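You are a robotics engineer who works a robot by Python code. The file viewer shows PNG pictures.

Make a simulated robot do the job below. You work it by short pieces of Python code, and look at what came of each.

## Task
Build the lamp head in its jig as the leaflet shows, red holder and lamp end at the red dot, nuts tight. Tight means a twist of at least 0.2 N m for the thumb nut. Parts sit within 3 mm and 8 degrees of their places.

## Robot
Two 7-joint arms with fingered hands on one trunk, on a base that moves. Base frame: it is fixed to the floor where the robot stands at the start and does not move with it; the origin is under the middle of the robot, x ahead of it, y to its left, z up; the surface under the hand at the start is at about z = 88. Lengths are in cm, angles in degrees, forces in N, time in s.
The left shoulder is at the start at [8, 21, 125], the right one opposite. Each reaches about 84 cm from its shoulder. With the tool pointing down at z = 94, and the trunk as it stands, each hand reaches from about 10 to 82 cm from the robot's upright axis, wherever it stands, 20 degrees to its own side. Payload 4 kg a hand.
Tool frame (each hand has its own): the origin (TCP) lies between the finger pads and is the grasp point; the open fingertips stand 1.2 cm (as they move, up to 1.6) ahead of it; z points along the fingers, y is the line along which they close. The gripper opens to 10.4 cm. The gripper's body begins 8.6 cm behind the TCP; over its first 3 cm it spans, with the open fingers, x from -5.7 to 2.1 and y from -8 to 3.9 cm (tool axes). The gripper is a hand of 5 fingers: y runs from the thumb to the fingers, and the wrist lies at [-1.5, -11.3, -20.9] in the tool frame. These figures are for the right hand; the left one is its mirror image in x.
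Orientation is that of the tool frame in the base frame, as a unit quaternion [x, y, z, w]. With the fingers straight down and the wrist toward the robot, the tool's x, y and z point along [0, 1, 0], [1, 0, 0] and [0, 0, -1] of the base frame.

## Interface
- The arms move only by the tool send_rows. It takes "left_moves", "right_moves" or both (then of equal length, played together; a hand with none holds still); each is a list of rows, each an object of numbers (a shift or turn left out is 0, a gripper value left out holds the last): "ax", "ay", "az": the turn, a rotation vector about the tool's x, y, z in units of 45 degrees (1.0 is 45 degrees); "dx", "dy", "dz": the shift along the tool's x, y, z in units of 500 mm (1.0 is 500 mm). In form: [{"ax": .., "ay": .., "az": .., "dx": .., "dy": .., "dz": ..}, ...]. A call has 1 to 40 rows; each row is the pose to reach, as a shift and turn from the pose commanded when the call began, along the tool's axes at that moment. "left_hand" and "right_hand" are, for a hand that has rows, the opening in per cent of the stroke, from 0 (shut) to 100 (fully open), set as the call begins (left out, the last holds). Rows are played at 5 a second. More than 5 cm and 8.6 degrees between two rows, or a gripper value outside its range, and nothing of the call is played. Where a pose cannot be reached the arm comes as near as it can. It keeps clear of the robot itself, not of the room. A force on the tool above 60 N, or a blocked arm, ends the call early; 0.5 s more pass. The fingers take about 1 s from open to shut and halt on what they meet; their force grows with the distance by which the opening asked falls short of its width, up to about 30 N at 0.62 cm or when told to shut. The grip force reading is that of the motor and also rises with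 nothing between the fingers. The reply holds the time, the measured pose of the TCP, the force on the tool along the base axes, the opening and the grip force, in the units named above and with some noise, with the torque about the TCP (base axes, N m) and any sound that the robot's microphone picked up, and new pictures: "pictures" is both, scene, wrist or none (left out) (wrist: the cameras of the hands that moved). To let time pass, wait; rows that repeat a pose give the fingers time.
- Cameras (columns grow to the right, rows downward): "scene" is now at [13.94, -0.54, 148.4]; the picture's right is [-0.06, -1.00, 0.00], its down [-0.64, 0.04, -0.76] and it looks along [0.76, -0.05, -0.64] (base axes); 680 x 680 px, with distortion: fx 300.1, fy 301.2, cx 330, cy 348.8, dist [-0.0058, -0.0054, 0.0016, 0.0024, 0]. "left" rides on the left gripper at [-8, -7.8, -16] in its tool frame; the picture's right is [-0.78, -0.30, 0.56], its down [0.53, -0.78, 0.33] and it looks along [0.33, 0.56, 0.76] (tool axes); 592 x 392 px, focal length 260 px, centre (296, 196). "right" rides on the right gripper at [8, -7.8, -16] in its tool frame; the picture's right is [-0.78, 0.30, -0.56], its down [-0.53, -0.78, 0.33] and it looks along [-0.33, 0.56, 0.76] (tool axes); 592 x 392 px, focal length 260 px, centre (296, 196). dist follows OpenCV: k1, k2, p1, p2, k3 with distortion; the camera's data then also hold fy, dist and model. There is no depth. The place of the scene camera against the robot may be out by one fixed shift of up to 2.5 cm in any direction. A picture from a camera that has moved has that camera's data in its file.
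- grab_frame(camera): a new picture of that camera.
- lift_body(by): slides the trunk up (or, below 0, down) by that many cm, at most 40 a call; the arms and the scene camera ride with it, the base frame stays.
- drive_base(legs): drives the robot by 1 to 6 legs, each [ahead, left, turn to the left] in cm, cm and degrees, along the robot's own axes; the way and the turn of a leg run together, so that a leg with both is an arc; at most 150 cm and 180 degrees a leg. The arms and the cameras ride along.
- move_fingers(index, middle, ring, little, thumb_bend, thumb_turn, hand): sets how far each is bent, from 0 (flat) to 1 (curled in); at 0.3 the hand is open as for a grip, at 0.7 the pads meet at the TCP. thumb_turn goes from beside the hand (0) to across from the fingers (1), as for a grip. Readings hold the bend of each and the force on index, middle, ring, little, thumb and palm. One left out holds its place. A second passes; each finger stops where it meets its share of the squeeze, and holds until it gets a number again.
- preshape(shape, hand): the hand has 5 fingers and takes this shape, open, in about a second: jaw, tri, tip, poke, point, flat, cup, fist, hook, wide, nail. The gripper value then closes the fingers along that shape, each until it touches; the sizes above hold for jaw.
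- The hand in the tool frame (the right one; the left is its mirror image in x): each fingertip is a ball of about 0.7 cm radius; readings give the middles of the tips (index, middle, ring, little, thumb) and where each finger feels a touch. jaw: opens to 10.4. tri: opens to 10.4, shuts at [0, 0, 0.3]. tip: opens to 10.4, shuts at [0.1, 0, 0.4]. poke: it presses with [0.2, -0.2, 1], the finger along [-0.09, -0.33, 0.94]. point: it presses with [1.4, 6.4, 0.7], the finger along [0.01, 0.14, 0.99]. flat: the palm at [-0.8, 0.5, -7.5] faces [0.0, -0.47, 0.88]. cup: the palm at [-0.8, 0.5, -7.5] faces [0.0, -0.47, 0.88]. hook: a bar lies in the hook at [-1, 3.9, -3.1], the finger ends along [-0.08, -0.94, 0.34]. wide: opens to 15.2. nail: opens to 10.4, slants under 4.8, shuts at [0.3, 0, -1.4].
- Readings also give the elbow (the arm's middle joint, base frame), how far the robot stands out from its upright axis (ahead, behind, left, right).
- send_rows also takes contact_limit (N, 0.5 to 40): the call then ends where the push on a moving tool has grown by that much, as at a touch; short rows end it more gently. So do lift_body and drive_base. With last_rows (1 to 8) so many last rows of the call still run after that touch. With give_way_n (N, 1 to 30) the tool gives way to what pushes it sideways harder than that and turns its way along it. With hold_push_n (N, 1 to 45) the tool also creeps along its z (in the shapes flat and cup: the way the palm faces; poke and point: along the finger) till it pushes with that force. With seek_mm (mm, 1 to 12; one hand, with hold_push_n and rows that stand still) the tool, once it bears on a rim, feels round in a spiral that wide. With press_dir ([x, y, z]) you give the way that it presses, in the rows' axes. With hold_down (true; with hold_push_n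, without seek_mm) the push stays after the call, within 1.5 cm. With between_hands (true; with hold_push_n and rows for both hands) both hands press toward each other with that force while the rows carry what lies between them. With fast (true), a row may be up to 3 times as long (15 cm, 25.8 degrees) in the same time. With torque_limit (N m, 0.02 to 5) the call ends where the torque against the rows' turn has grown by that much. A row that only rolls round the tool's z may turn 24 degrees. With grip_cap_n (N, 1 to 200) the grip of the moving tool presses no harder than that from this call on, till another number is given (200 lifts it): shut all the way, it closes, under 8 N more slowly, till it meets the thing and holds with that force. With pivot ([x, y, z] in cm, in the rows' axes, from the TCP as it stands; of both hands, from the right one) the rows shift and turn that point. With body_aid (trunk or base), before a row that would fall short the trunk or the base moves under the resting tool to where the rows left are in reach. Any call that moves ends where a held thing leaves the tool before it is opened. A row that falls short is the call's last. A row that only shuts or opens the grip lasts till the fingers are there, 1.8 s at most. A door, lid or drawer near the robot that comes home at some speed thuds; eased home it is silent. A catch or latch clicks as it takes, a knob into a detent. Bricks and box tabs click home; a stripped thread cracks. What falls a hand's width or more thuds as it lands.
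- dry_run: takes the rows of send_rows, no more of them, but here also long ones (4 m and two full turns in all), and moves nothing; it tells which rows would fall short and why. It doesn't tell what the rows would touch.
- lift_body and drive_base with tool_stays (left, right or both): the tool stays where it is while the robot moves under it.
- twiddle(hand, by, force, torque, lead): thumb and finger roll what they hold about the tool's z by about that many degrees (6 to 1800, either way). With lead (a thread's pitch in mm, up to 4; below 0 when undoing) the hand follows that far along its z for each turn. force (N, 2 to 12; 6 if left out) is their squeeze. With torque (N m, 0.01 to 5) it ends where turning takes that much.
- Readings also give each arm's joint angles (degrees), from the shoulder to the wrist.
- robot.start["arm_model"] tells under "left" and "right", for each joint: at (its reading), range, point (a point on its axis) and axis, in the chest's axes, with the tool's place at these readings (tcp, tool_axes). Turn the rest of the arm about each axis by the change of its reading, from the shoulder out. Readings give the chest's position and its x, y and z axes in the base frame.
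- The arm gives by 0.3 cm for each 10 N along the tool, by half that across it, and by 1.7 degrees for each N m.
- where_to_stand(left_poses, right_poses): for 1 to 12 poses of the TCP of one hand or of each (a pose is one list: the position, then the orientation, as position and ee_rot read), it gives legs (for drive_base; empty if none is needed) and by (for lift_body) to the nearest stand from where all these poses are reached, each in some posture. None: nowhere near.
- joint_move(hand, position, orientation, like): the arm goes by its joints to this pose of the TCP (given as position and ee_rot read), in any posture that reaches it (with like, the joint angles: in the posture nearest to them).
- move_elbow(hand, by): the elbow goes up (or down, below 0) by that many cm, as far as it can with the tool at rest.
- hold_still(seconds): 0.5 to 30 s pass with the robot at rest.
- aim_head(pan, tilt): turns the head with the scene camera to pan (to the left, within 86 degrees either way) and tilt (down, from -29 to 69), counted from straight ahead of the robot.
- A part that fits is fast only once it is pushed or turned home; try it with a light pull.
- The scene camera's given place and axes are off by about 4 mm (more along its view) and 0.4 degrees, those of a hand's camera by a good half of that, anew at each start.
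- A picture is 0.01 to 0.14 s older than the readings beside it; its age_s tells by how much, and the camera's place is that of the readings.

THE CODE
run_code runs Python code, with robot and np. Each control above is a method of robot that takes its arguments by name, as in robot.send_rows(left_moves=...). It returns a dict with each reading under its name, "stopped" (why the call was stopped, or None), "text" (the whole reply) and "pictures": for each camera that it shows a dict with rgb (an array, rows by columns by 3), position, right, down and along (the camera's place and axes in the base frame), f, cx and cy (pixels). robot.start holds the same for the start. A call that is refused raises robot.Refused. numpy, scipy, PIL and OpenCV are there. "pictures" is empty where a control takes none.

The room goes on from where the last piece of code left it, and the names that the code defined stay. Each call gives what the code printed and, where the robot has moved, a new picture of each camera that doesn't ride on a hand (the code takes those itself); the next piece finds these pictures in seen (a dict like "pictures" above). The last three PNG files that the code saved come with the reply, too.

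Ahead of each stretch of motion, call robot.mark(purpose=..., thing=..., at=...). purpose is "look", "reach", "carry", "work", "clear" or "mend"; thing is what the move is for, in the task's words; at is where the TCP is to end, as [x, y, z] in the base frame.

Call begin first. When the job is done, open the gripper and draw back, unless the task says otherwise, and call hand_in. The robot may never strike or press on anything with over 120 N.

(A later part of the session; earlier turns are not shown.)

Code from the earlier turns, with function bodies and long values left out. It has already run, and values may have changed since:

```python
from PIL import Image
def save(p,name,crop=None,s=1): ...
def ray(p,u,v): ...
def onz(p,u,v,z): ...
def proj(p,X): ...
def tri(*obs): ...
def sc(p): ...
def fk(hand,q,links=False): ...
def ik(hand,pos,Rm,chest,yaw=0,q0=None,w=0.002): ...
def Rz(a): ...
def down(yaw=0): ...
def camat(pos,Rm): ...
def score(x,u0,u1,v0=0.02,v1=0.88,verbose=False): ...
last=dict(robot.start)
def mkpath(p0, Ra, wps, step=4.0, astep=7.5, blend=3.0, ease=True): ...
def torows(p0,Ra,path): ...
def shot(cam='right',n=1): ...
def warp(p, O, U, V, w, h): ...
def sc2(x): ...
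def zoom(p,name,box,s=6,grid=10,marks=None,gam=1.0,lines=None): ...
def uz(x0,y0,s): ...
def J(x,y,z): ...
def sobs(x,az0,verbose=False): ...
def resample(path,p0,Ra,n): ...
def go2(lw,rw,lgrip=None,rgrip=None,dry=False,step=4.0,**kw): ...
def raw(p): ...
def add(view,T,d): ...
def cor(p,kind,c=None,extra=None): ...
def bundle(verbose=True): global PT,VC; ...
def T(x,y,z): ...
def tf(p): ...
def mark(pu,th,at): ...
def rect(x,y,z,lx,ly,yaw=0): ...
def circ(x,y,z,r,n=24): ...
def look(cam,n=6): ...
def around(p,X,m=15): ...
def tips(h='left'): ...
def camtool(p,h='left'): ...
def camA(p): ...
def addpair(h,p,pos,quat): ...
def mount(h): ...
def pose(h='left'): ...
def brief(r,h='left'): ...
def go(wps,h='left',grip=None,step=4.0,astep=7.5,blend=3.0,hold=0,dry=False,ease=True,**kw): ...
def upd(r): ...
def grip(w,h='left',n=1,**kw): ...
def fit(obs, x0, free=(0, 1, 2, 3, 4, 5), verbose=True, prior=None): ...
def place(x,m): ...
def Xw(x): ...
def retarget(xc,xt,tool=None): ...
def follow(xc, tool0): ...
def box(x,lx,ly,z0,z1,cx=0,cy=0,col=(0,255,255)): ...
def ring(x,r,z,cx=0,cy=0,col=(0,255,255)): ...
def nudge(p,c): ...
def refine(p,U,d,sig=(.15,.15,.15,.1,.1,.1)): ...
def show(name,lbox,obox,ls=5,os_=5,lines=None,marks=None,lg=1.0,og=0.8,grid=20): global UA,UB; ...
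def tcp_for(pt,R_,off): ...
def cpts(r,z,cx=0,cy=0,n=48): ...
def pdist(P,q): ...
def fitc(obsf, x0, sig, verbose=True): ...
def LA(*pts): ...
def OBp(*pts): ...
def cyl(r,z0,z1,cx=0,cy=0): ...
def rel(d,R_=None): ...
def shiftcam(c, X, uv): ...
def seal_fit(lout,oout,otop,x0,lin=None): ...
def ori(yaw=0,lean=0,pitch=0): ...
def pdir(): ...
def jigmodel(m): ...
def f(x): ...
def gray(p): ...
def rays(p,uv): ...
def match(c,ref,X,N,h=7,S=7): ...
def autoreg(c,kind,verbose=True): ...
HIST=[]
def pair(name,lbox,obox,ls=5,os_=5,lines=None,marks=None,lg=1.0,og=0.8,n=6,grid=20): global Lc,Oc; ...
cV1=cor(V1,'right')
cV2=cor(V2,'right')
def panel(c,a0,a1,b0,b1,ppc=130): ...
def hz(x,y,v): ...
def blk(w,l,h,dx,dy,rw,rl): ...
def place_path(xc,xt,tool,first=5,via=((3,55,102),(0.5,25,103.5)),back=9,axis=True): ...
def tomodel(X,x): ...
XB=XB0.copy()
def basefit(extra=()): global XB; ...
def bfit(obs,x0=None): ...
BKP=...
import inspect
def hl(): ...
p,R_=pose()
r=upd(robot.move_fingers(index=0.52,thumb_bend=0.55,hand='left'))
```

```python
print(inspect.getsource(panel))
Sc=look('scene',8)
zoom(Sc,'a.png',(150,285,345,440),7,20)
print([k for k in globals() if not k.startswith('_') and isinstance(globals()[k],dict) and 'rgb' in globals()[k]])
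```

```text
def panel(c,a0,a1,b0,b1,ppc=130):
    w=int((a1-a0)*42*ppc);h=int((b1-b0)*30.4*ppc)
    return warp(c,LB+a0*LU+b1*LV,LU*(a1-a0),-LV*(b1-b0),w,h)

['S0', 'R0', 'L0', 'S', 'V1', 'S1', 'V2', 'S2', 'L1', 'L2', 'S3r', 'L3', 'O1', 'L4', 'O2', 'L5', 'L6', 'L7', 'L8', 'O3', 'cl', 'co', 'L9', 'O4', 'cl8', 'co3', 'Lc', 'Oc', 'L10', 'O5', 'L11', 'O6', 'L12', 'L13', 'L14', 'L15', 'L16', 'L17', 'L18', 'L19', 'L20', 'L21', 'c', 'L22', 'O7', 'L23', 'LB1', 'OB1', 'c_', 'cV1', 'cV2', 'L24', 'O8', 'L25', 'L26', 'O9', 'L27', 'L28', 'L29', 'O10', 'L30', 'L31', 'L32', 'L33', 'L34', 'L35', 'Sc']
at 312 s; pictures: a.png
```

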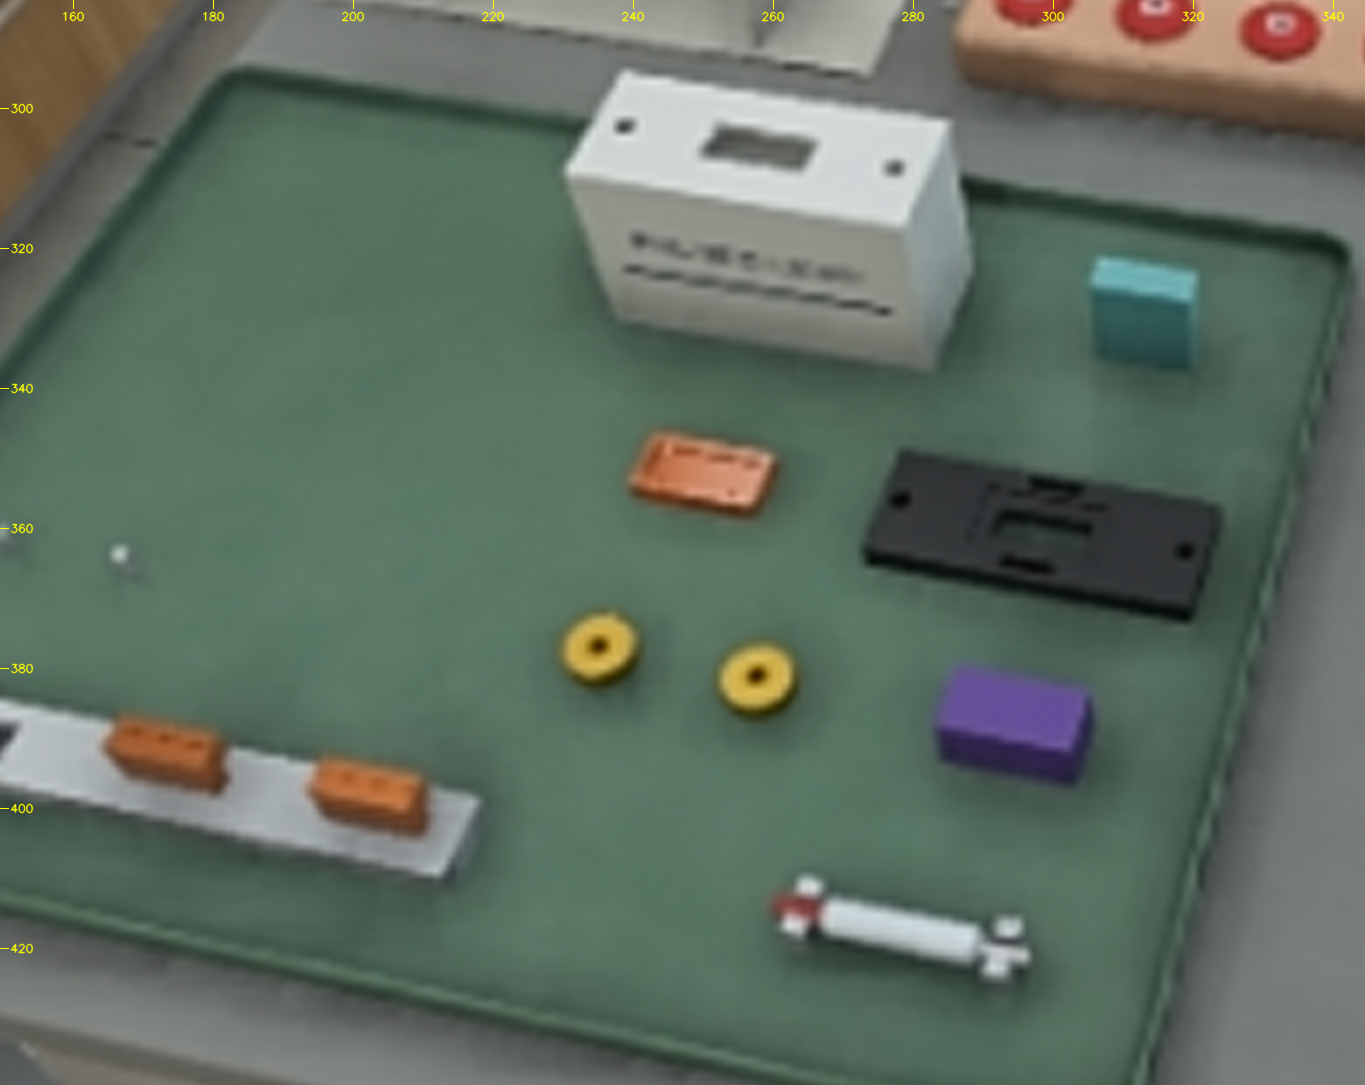

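```python
for nm,c in (('a.png',cV1),('b.png',cV2)):
    im=panel(c,0,1,0,0.66,42)
    print(type(im),np.shape(im))
    Image.fromarray(np.asarray(im).astype('uint8')).save(nm)
```

```text
<class 'numpy.ndarray'> (842, 1764, 3)
<class 'numpy.ndarray'> (842, 1764, 3)
at 312 s; pictures: a.png, b.png
```

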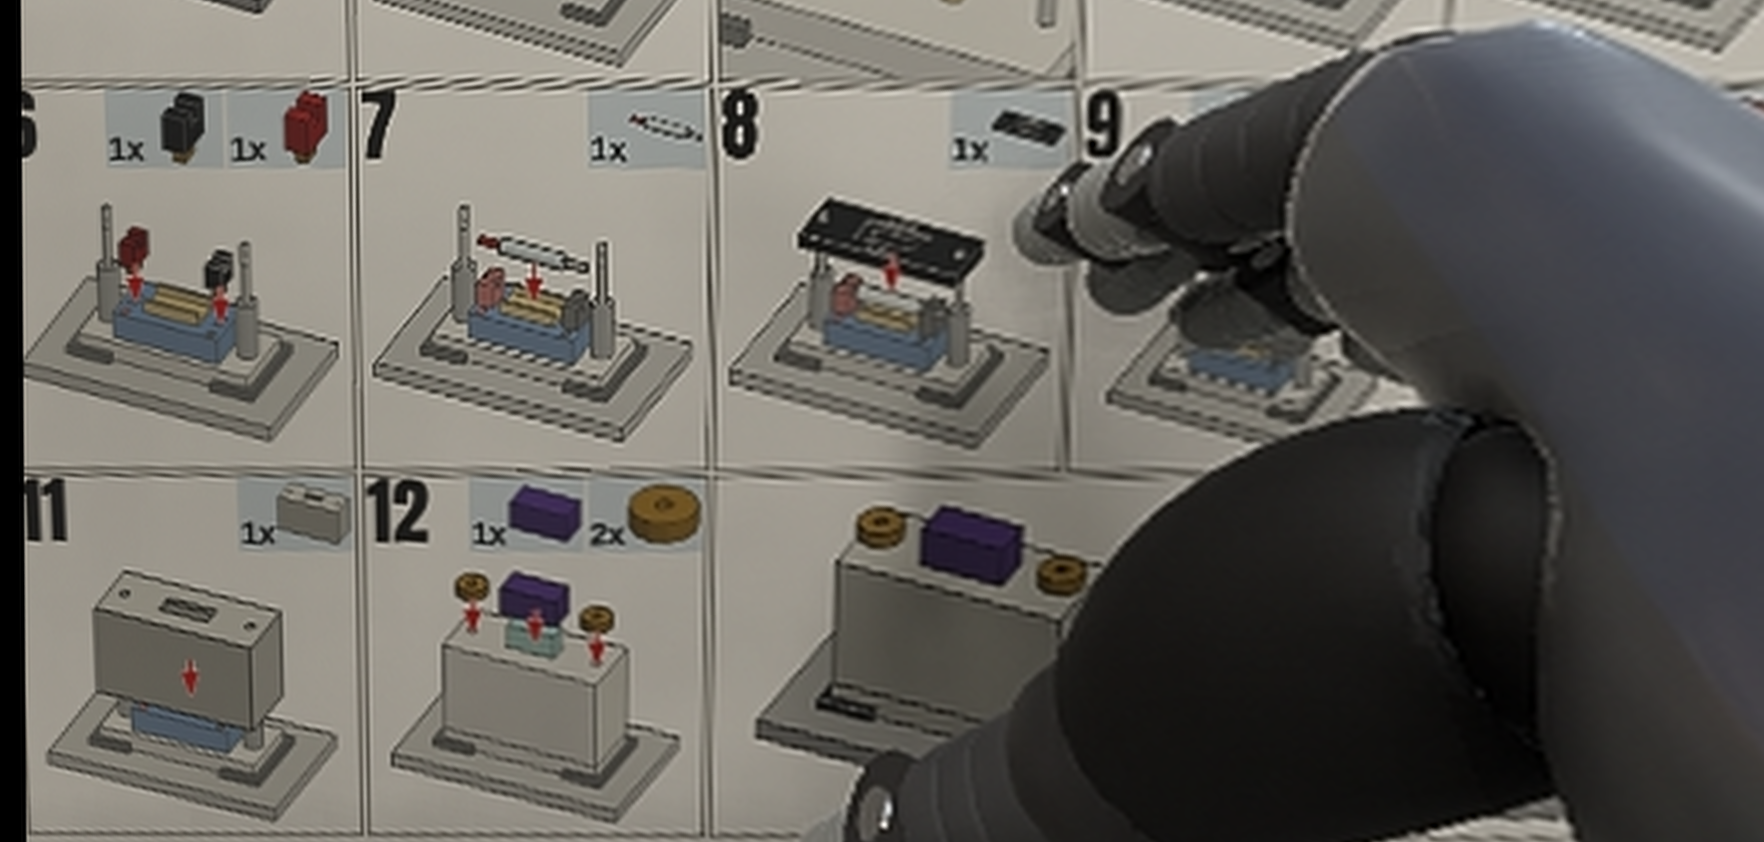

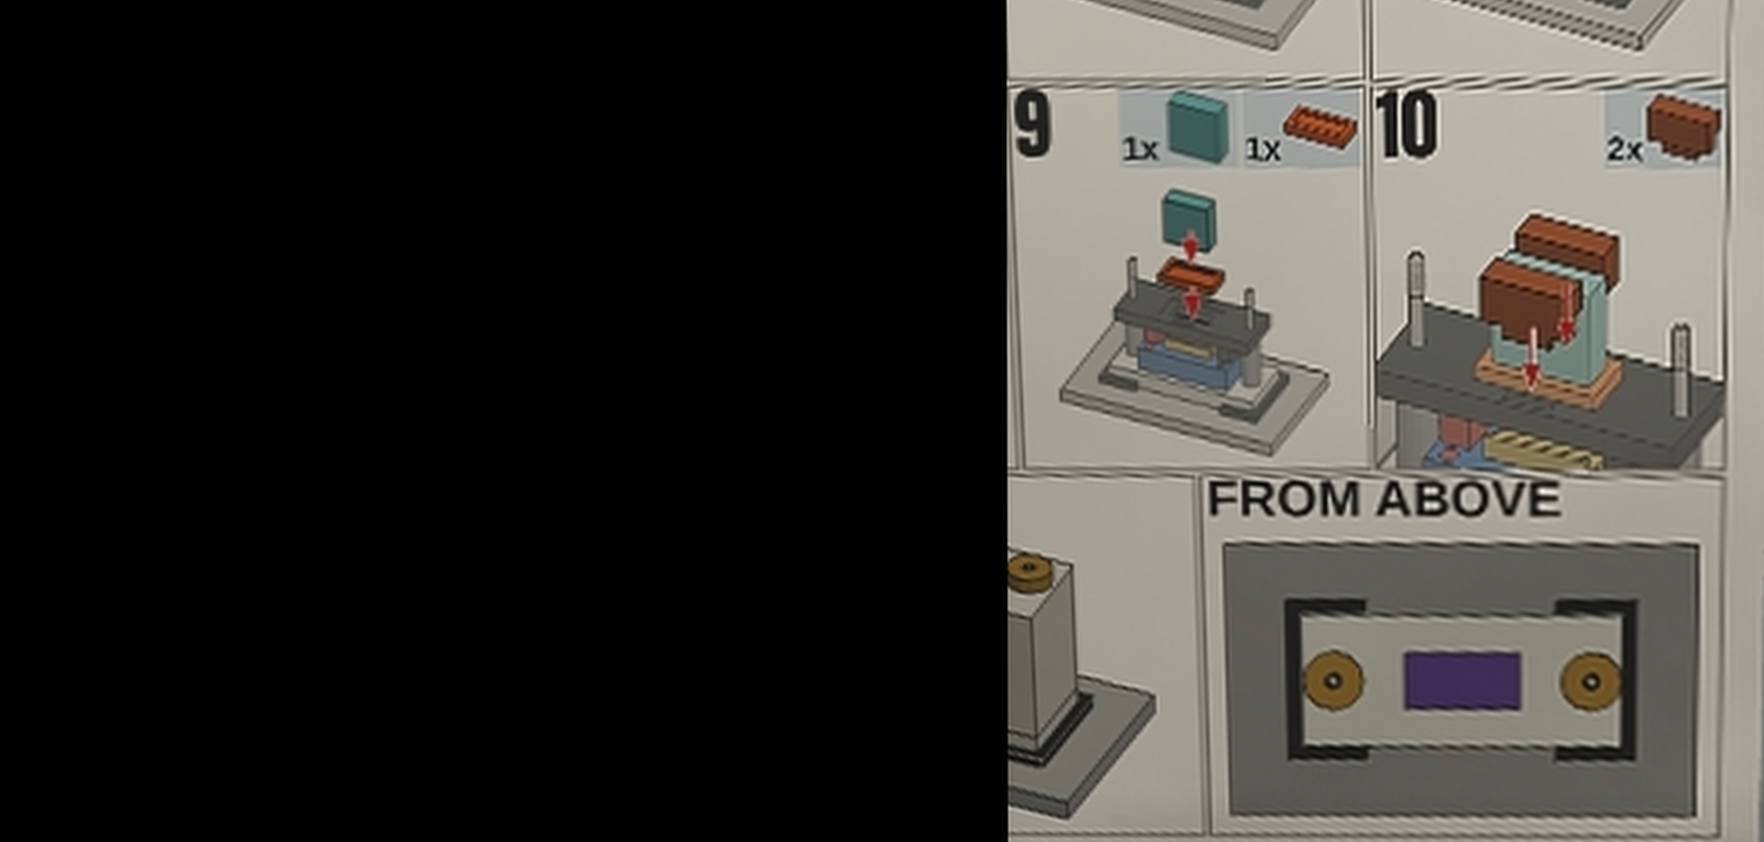

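```python
p,R_=pose()
RL=ori(0,10,0)
NP=np.array([-0.12,-0.12,-0.95])
lc=T(-4.76,39.3,89.6)
g=tcp_for(lc,RL,NP)
hov=g-RL[:,2]*4.0
mark('clear','red holder',p+[0,0,9.5])
go([(p+[0,0,8.2],R_),(T(-0.5,8,104.3),R_)],step=3.0,blend=1.5)
mark('reach','lamp',g)
go([(T(-2,25,103),RL),(hov,RL)],blend=5)
r=upd(robot.preshape(shape='nail',hand='left'));brief(r)
L36=look('left')
zoom(L36,'a.png',(180,120,460,392),4,20,marks=[T(-4.69,43.65,89.8),T(-4.83,35.0,90.0)])
Oc=autoreg(look('right'),'right');zoom(Oc,'b.png',(0,160,170,340),6,20,lines=hl(),gam=0.8)
```

```text
t 313.3 stop None | tf [ -0.57   7.99 104.26] rv [ 0.99 -0.46  2.89] F [-0.7, -0.1, 0.4] T [-0.03, 0.04, -0.01] w 4.3 gf 0.0 ff [0.0, 0.1, 0.1, 0.0, 0.0, 0.0]
t 316.5 stop None | tf [-4.77 39.06 92.56] rv [10.08  0.02 -0.03] F [0.1, -1.4, 0.4] T [0.02, 0.01, -0.01] w 4.3 gf 0.0 ff [0.0, 0.1, 0.0, 0.0, 0.0, 0.0]
t 317.4 stop None | tf [-4.74 39.05 92.54] rv [10.07  0.01 -0.02] F [-0.7, 0.8, 0.1] T [-0.01, 0.0, 0.04] w 9.67 gf 0.1 ff [0.0, 0.0, 0.1, 0.0, 0.0, 0.0]
right reg n 32 [-0.1   0.19 -0.   -0.1  -0.05  0.08] med err 0.09 max 0.4
at 318 s; pictures: scene, a.png, b.png
```

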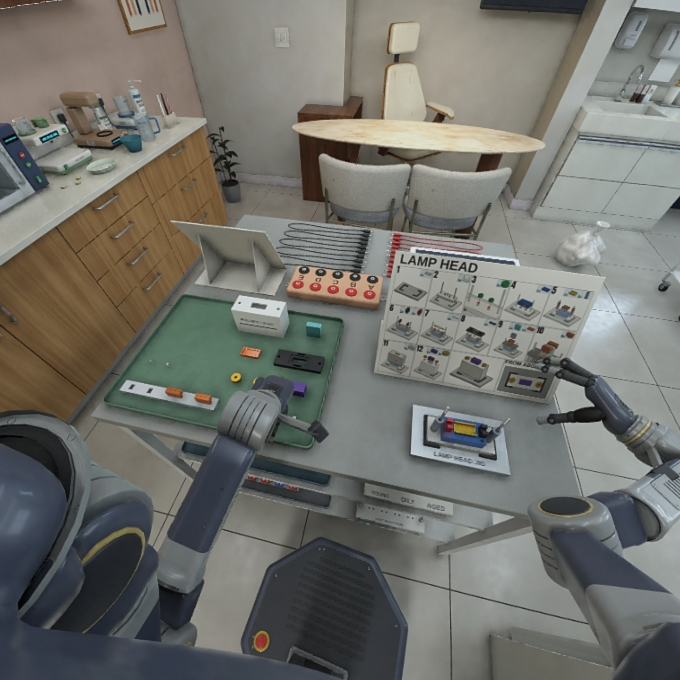

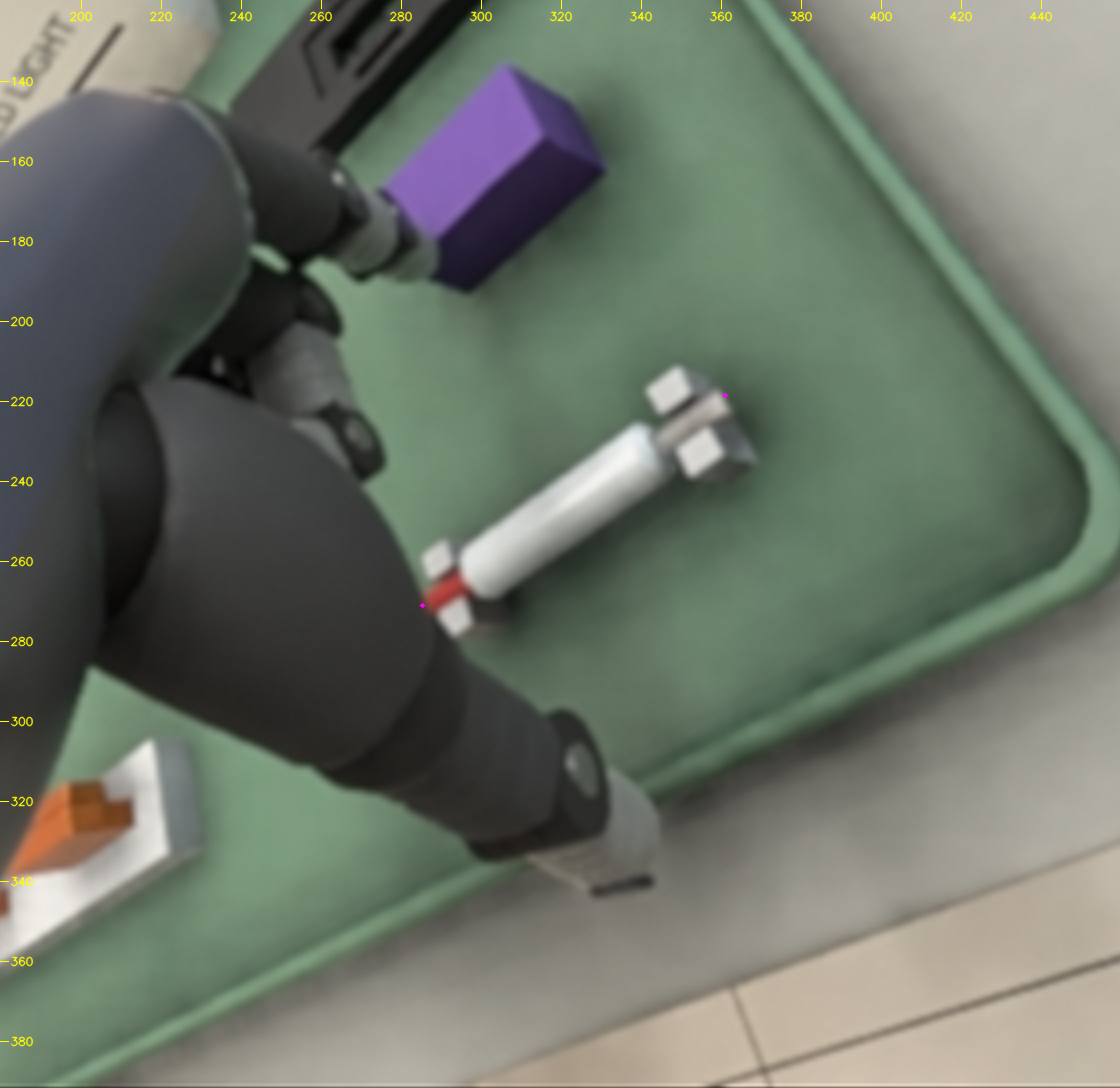

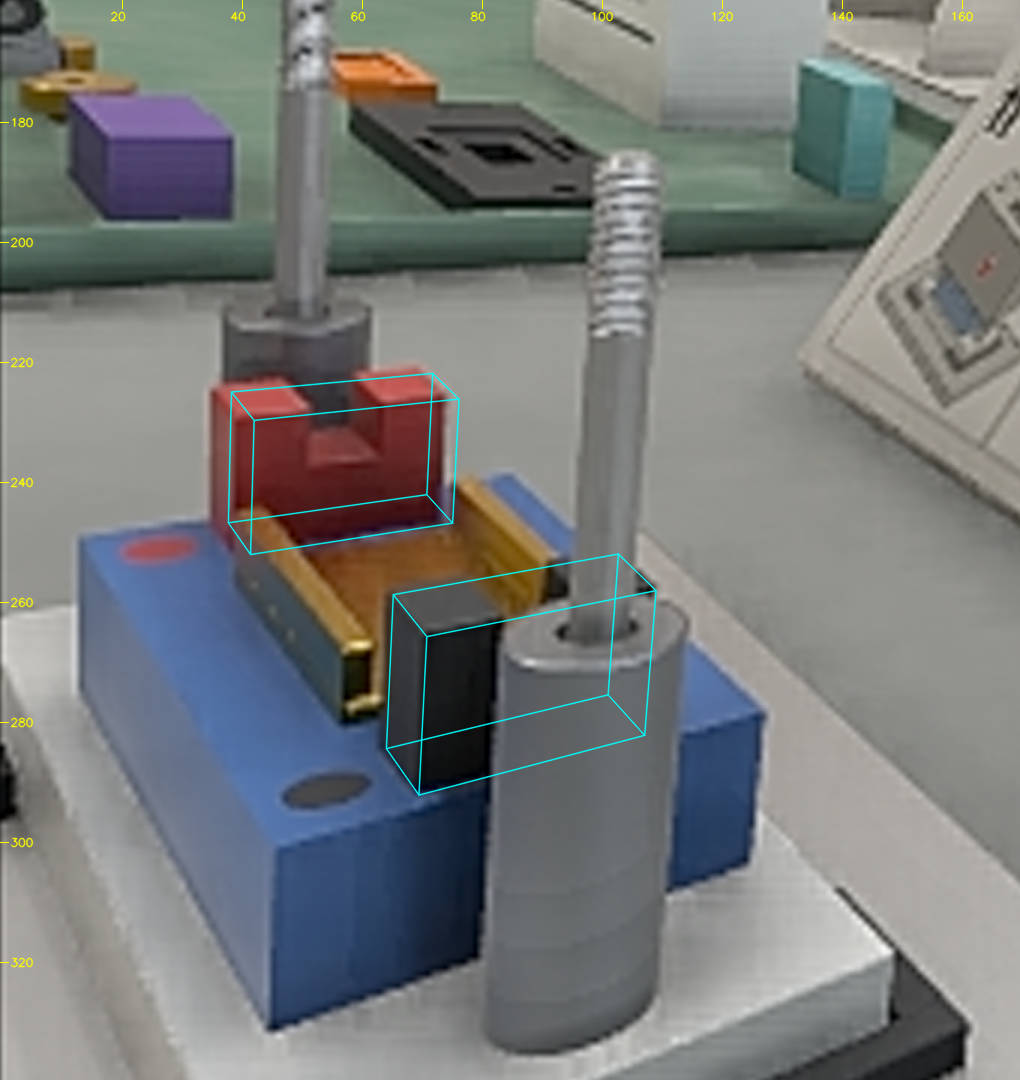

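```python
zoom(L36,'a.png',(275,200,375,290),12,10)
# which stored left pictures see the lamp from elsewhere?
for k in ['L0','L1','L2','L3','L24','L25','L26','L27','L28','L29','L30','L31','L32','L33','L34','L35','L11','L12','L13','L14','L15','L16','L17','L18','L19','L20','L21','L22','L23']:
    c=globals()[k];uv=proj(c,np.array([lc]))[0];d=lc-np.array(c['position'])
    if 0<uv[0]<592 and 0<uv[1]<392 and d@np.array(c['along'])>0: print(k,uv.round(),np.linalg.norm(d).round(1),tf(np.array(c['position'])))
print(tf(np.array(L36['position'])))
```

```text
L0 [549. 211.] 50.1 [-14.2   52.44 136.99]
L1 [550. 211.] 50.1 [-14.07  52.34 137.05]
L2 [491. 361.] 52.9 [  1.01  35.23 142.02]
[-12.61  28.5  106.7 ]
at 318 s; pictures: a.png
```

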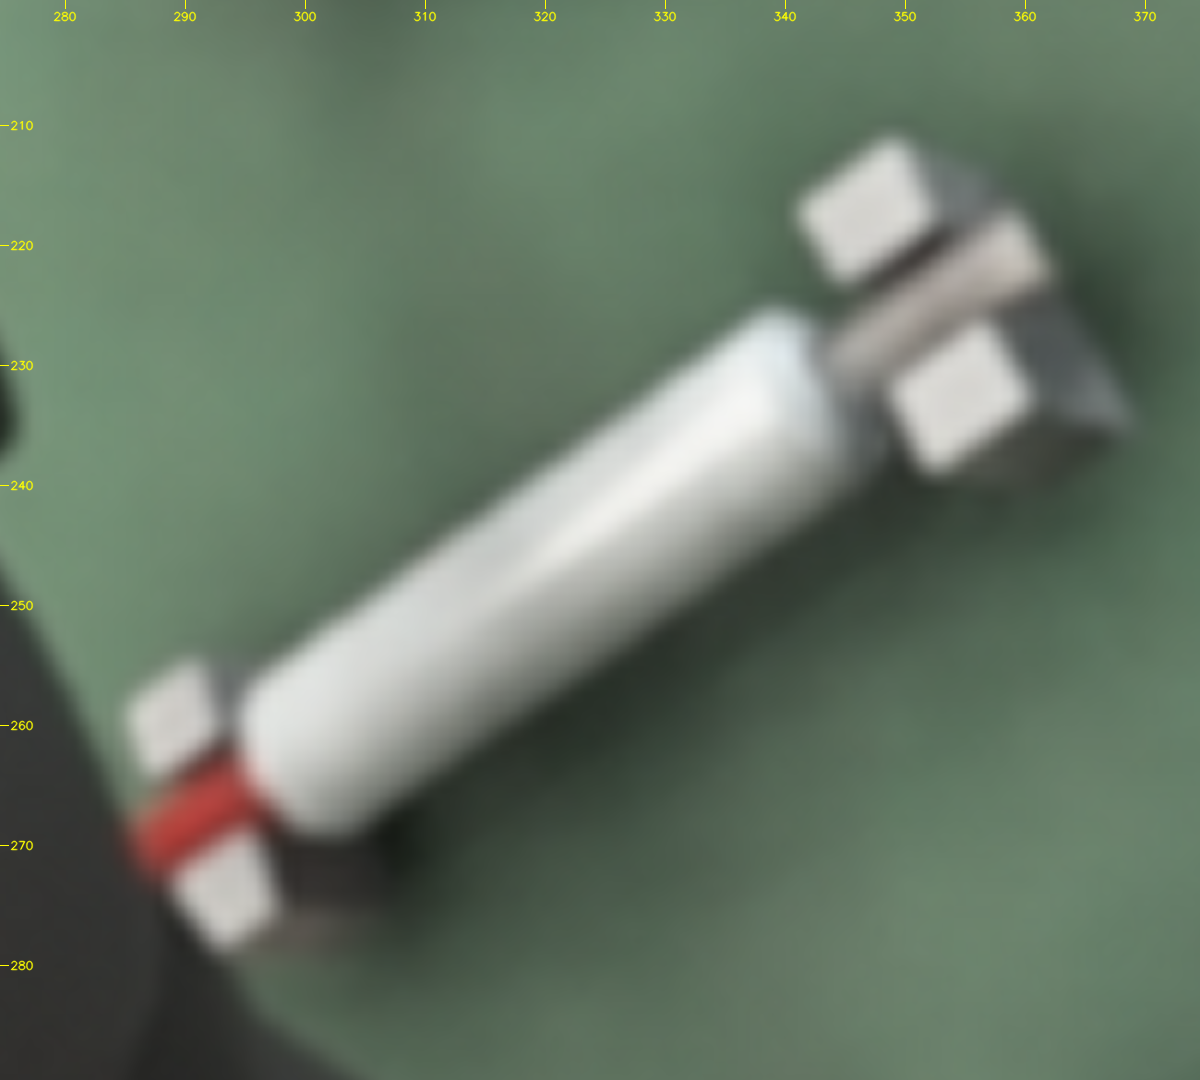

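```python
U=uz(275,200,12)
def ycyl(r,y0,y1,n=48):
    t=np.linspace(0,2*np.pi,n+1)
    return np.vstack([np.c_[r*np.cos(t),np.full(n+1,y),r*np.sin(t)] for y in(y0,y1)])
def yring(r,y,n=48):
    t=np.linspace(0,2*np.pi,n+1);return np.c_[r*np.cos(t),np.full(n+1,y),r*np.sin(t)]
def obs(rt,lt,rp,lp,ht,hb,wx,wi,y0,y1,sh):
    o=[(L36,ycyl(rt,-lt,lt),[U(*q) for q in[(280,668),(500,500),(740,322),(780,303),(245,705),(265,785),(320,835),(380,820),(600,670),(820,518),(880,455)]],'h')]
    o.append((L36,ycyl(rp,-lp,lp),[U(*q) for q in[(1010,208),(1040,245),(1052,280),(940,258),(870,305),(200,775),(135,828),(150,872),(890,372)]],'h'))
    o.append((L36,[[-wx,sh-y1,hb],[-wx,sh-y1,ht],[-wx,sh-y0,ht],[-wi,sh-y0,ht],[-wi,sh-y1,ht],[wx,sh-y1,ht],[wx,sh-y0,ht],[wi,sh-y0,ht],[wi,sh-y1,ht],[wx,sh+y0,ht],[wx,sh+y1,ht],[wi,sh+y0,ht],[-wx,sh+y0,ht],[-wx,sh+y1,ht],[-wi,sh+y0,ht]],
       [U(*q) for q in[(1135,425),(1035,398),(932,482),(887,392),(985,315),(897,130),(793,207),(842,287),(940,212),(200,655),(123,707),(220,728),(283,915),(220,957),(250,825)]],'p'))
    return o
res=[]
for zc in (89.3,89.5,89.7,89.9):
    x=fitc(obs,[-4.76,39.3,zc,0,0,0, .6,2.65,.3,4.2,.5,88.5-zc,1.05,.4,3,3.9,0],[1,1,0,0,0,3, .2,.5,.1,.5,.5,0,.3,.2,.5,.5,.2]);res.append(x)
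```

```text
fit [-4.6  39.6  89.3   0.    0.    0.25  0.66  2.51  0.26  4.2   0.32 -0.8   1.03  0.38  3.01  3.87 -0.06] 
 sd [0.01 0.02 0.   0.   0.   0.15 0.01 0.03 0.02 0.04 0.03 0.   0.01 0.01 0.02 0.02 0.03] 
 res [[0.6, 0.1, -0.1, -0.1, 0.2, -0.2, -0.3, -0.2, -0.2, -0.0, 1.1], [-0.5, 0.1, 0.0, 0.2, -0.0, -0.7, -0.3, 0.6, 1.5], [-0.7, 0.1, 0.2, 0.4, -0.2, -0.6, -0.0, -0.4, 0.5, -0.1, -0.1, 0.1, 0.4, -0.2, -0.4, -0.1, -0.1, 0.1, -0.2, -0.3, 0.1, -0.0, 0.3, 0.2, -0.0, -0.3, -1.4, 0.6, 0.5, 0.2]]
fit [-4.68 39.48 89.5   0.    0.    0.27  0.66  2.47  0.26  4.16  0.3  -1.    1.01  0.38  2.98  3.82 -0.05] 
 sd [0.01 0.02 0.   0.   0.   0.16 0.01 0.03 0.02 0.03 0.03 0.   0.02 0.01 0.02 0.02 0.03] 
 res [[0.7, 0.2, 0.0, -0.1, 0.2, -0.2, -0.4, -0.3, -0.3, -0.1, 0.9], [-0.4, 0.1, -0.1, 0.2, 0.0, -0.6, -0.2, 0.6, 1.3], [0.4, 0.3, 0.0, 0.3, -0.2, -0.7, -0.0, -0.4, 0.4, -0.0, -0.1, 0.3, 0.4, -0.1, -0.4, -0.1, -0.2, 0.1, -0.1, -0.2, 0.2, 0.1, 0.3, 0.2, -0.0, -0.4, -1.3, 0.5, 0.5, 0.2]]
fit [-4.77 39.35 89.7   0.    0.    0.27  0.65  2.44  0.25  4.11  0.29 -1.2   0.99  0.37  2.94  3.77 -0.05] 
 sd [0.01 0.02 0.   0.   0.   0.16 0.01 0.03 0.02 0.03 0.03 0.   0.02 0.01 0.02 0.02 0.03] 
 res [[0.7, 0.2, 0.1, -0.1, 0.2, -0.2, -0.4, -0.3, -0.3, -0.2, 0.9], [-0.4, 0.1, -0.2, 0.2, 0.0, -0.6, -0.2, 0.6, 1.3], [1.7, 0.6, -0.0, 0.3, -0.2, -0.8, -0.0, -0.4, 0.4, -0.0, -0.1, 0.3, 0.4, -0.1, -0.4, -0.1, -0.2, 0.2, -0.1, -0.1, 0.2, 0.1, 0.3, 0.2, -0.0, -0.4, -1.3, 0.5, 0.5, 0.2]]
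fit [-4.87 39.22 89.9   0.    0.    0.27  0.64  2.41  0.25  4.06  0.29 -1.4   0.98  0.37  2.91  3.73 -0.05] 
 sd [0.01 0.02 0.   0.   0.   0.16 0.01 0.03 0.02 0.03 0.03 0.   0.02 0.01 0.02 0.02 0.03] 
 res [[0.7, 0.2, 0.1, -0.1, 0.2, -0.2, -0.4, -0.3, -0.3, -0.2, 0.9], [-0.4, 0.1, -0.2, 0.3, 0.0, -0.6, -0.2, 0.6, 1.3], [3.1, 1.0, -0.0, 0.3, -0.2, -0.8, -0.0, -0.4, 0.4, -0.0, -0.1, 0.3, 0.4, -0.1, -0.4, -0.1, -0.2, 0.1, -0.1, -0.1, 0.2, 0.1, 0.3, 0.2, -0.0, -0.4, -1.3, 0.5, 0.5, 0.2]]
at 318 s; pictures: none, as the robot has not moved
```

```python
lc=T(-4.66,39.5,89.45)
g=tcp_for(lc,RL,NP)
mark('reach','lamp',g)
go([(g+[0,0,1.5],RL),(g,RL)],grip=2.6,step=0.9,contact_limit=4)
print(last['left_fingertips']);print(tf(tips()[0]),tf(tips()[4]))
L37=look('left')
def lamplines(x,col=(0,255,255)):
    return [(place(x,yring(r,y,24)),col) for r,y in[(.65,2.5),(.65,-2.5),(.28,4.15),(.28,-4.15)]]+[(place(x,[[0,-4.15,0],[0,4.15,0]]),col)]
zoom(L37,'a.png',(260,160,400,290),8,10,lines=lamplines(np.array([-4.66,39.5,89.45,0,0,0.25])),marks=tips()[[0,4]])
```

```text
t 319.7 stop None | tf [-4.56 39.49 88.46] rv [ 9.99 -0.01  0.07] F [0.0, 0.6, 0.3] T [0.0, 0.01, 0.02] w 2.59 gf 0.3 ff [0.1, 0.1, 0.0, 0.1, 0.0, 0.0]
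[[-0.18, 1.99, -1.45], [0.92, -0.34, -4.72], [2.49, -0.7, -5.52], [3.63, -0.8, -6.27], [-0.29, -2.16, -1.47]]
[-2.57 39.06 89.86] [-6.72 38.94 89.86]
at 320 s; pictures: scene, a.png
```

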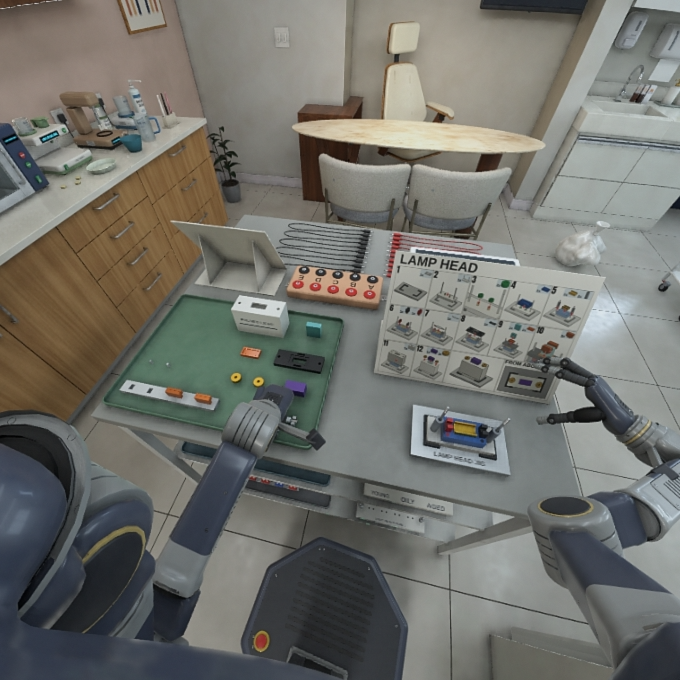

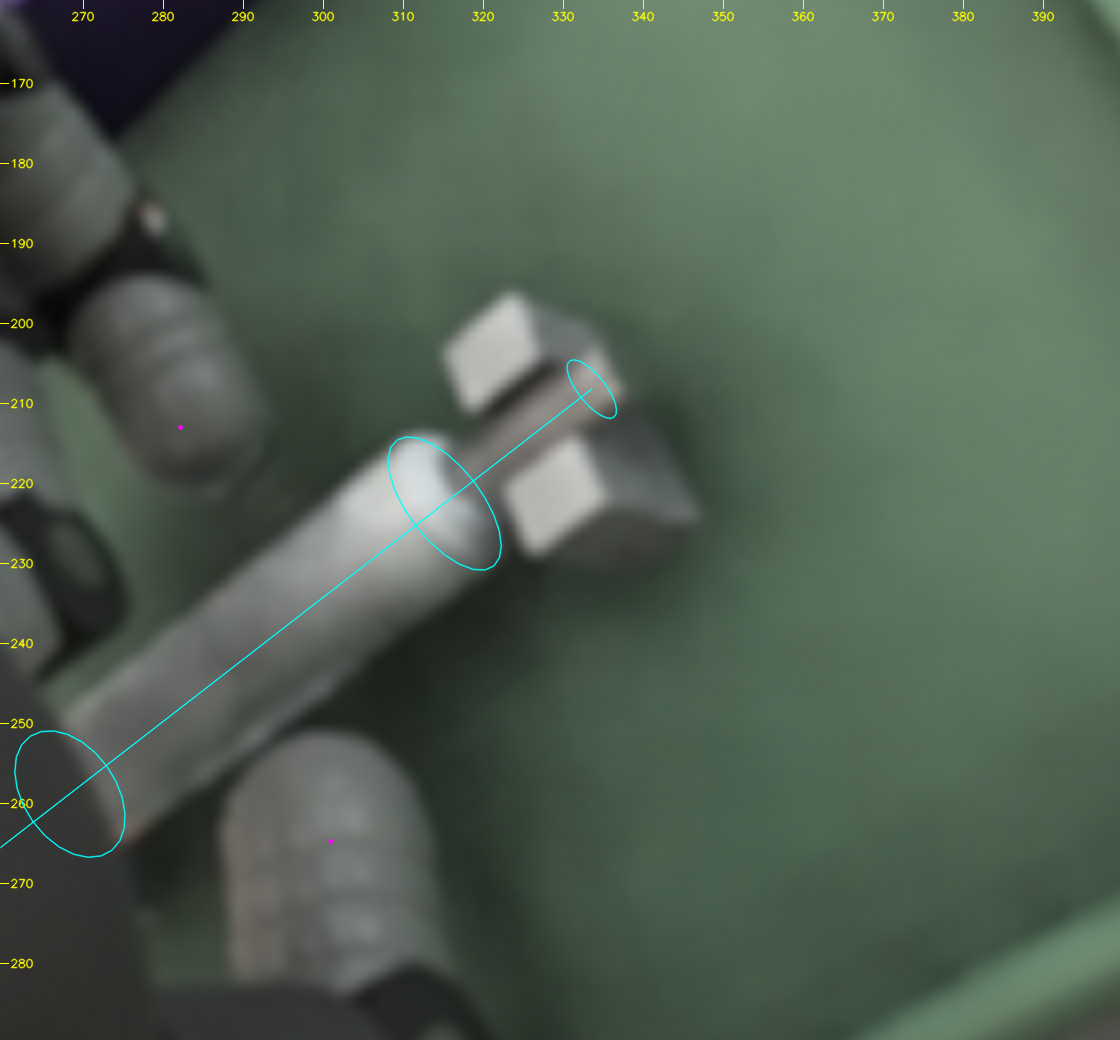

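```python
go([rel([0,0,-0.25])],grip=0,hold=6,grip_cap_n=6)
print(last['left_fingertips'],last.get('left_touch'));print(tf(tips()[0]),tf(tips()[4]))
L38=look('left')
zoom(L38,'a.png',(260,160,400,290),8,10,lines=lamplines(np.array([-4.66,39.4,89.45,0,0,0.25])),marks=tips()[[0,4]])
```

```text
t 321.6 stop None | tf [-4.5  39.57 88.36] rv [9.98 0.03 0.03] F [0.2, -0.3, 0.0] T [0.0, 0.0, 0.03] w 0.59 gf 6.5 ff [5.4, 0.0, 0.1, 0.1, 5.3, 0.1]
[[-0.47, 0.92, -1.31], [0.84, -0.4, -5.38], [2.54, -0.84, -6.15], [3.67, -0.73, -6.72], [-0.29, -1.36, -1.46]] [[-0.41, 0.4, -1.41], None, None, None, [-0.25, -0.64, -1.52]]
[-3.58 38.88 89.56] [-5.86 39.03 89.74]
at 322 s; pictures: scene, a.png
```

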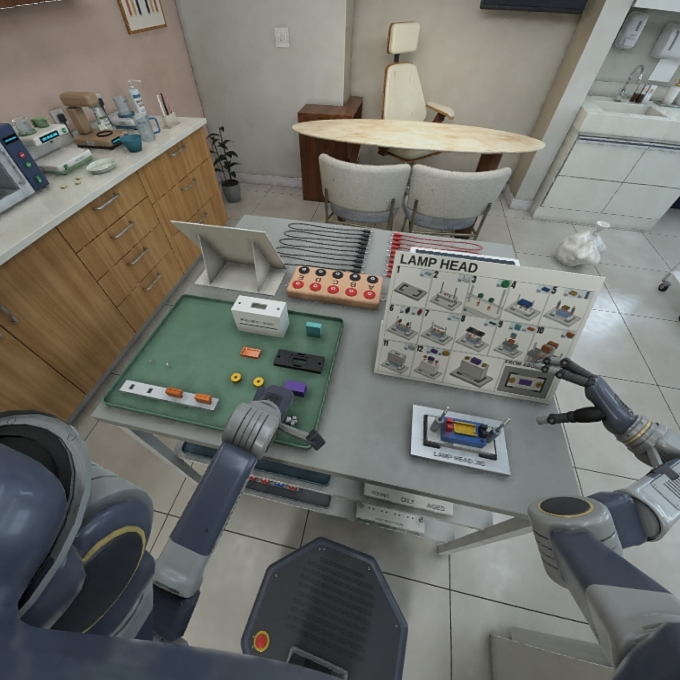

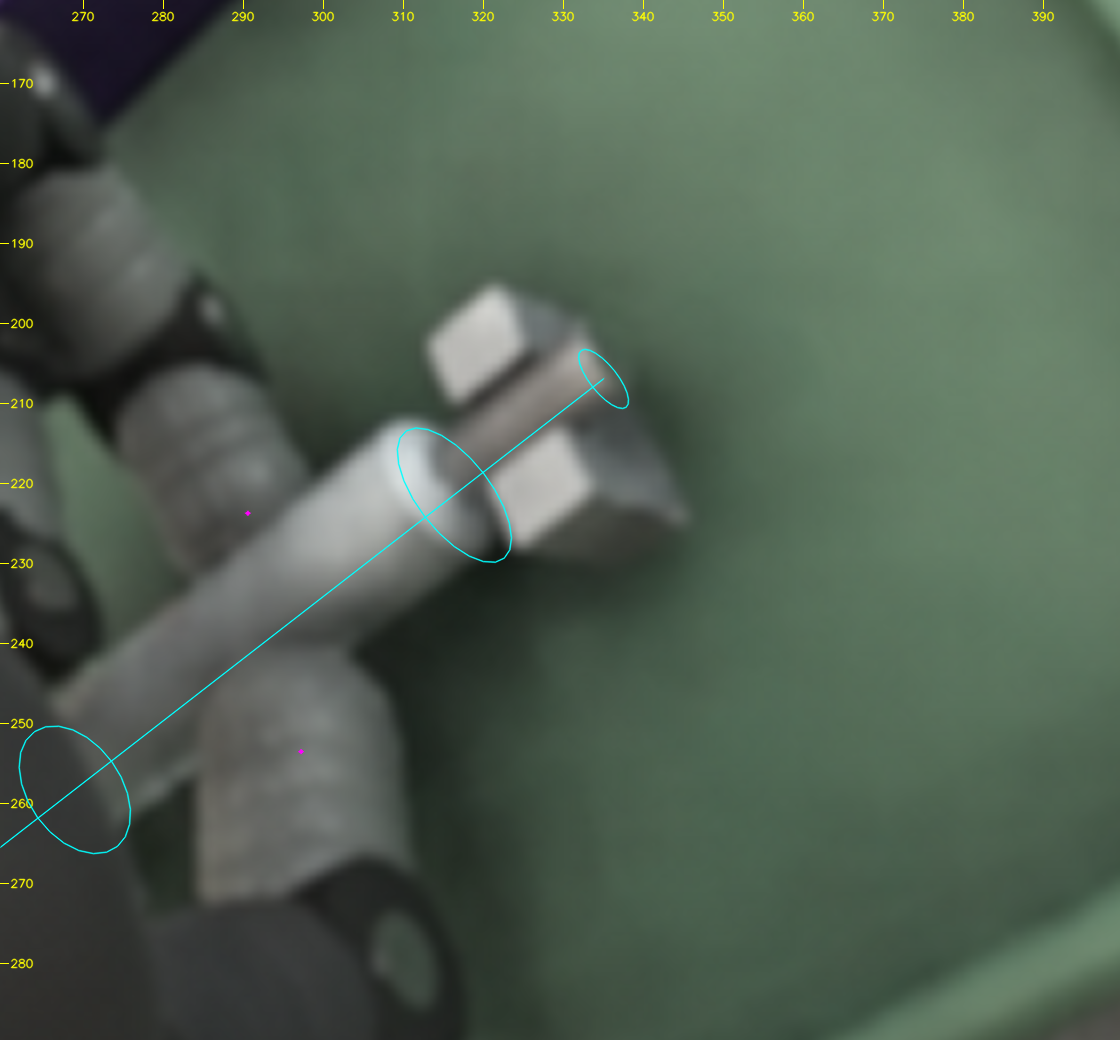

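```python
tool0=pose();p,R_=tool0
ax=p+R_@np.array([-0.33,-0.12,-1.52]);print(tf(ax))
U=uz(260,160,8)
def obs():
    return [(L38,ycyl(.62,-2.5,2.5),[U(*q) for q in[(60,690),(200,585),(380,430),(410,417),(380,640),(480,575),(140,812)]],'h'),
            (L38,ycyl(.27,-4.15,4.15),[U(*q) for q in[(578,333),(600,355),(618,388),(520,378),(560,425)]],'h')]
a=tf(ax)
xl=fitc(obs,[a[0],39.5,a[2],0,0,0.25],[.1,.5,.1,1,0,2])
xt=np.array([-0.5,-0.15,96.5,0,0,0])
g,Rg=retarget(xl,xt,tool0);print(tf(g))
mark('carry','lamp',g-[0,0,1.8])
go([(p+[0,0,4.5],R_),(T(-2,27,102.5),Rg),(T(tf(g)[0],8,102.8),Rg),(np.r_[g[:2],102.8],Rg),(g,Rg)],blend=2.0)
xl1=follow(xl,tool0);print(xl1)
pair('a.png',(230,160,400,300),(10,170,140,310),ls=5,os_=5,lines=lambda:lamplines(xl1))
```

```text
[-4.62 38.98 89.8 ]
fit [-4.73 39.25 89.79 -0.13  0.    0.53] 
 sd [0.06 0.05 0.09 0.95 0.   0.64] 
 res [[-0.7, 0.3, -0.3, -0.2, -1.1, -2.2, -0.0], [-0.2, 0.4, -0.1, 0.2, 0.9]]
[-0.27  0.17 95.06]
t 325.7 stop None | tf [-0.27  0.16 95.  ] rv [ 9.99 -0.15 -0.52] F [0.4, -0.5, -1.2] T [0.02, 0.0, -0.02] w 0.59 gf 5.8 ff [4.8, 0.1, 0.0, 0.0, 4.8, 0.0]
[-0.5  -0.15 96.43 -0.12 -0.13 -0.04]
left reg n 18 [ 0.04 -0.12  0.16 -0.02  0.06  0.1 ] med err 0.06 max 0.5
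right reg n 32 [-0.18  0.18  0.03 -0.12 -0.17  0.09] med err 0.09 max 0.3
at 326 s; pictures: scene, a.png
```

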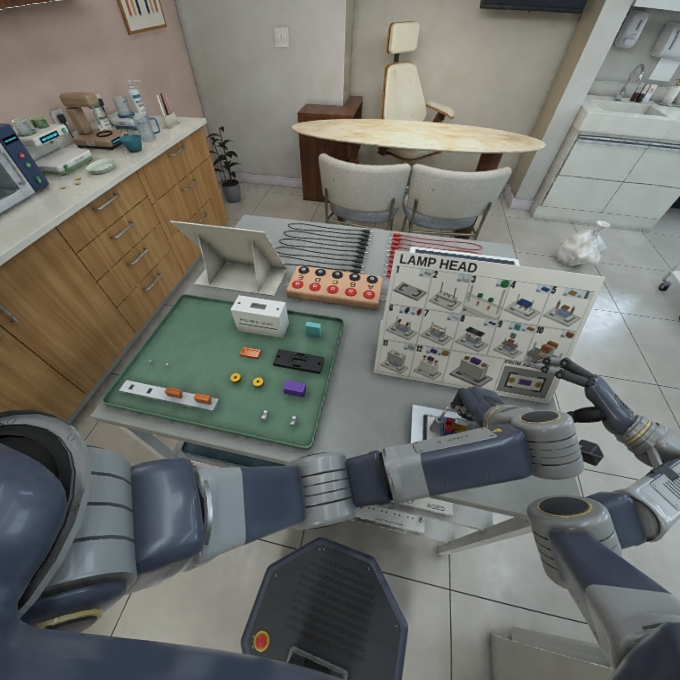

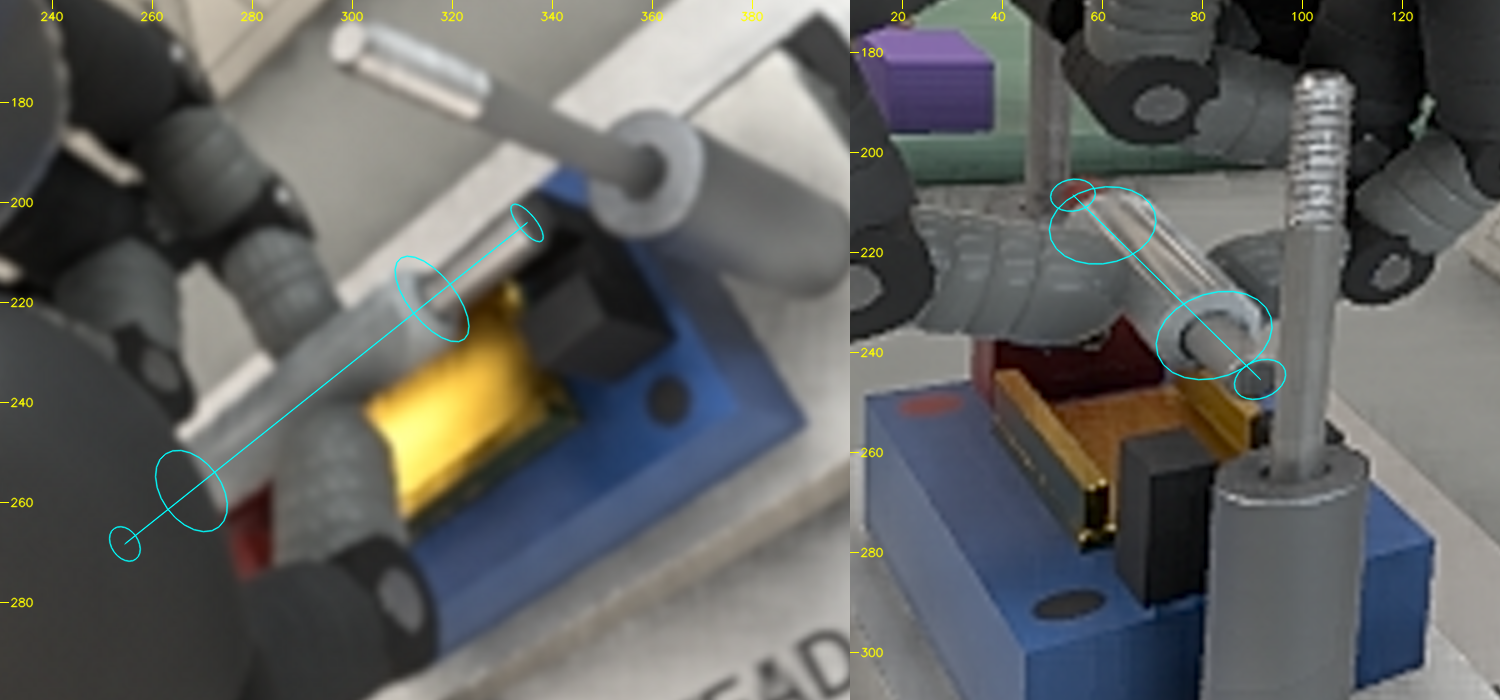

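```python
show('a.png',(285,185,375,255),(40,195,110,270),ls=9,os_=11,og=0.7,lg=0.7,grid=10)
Oprev=autoreg(HIST[-2][1],'right',False)
```

```text
at 326 s; pictures: a.png
```

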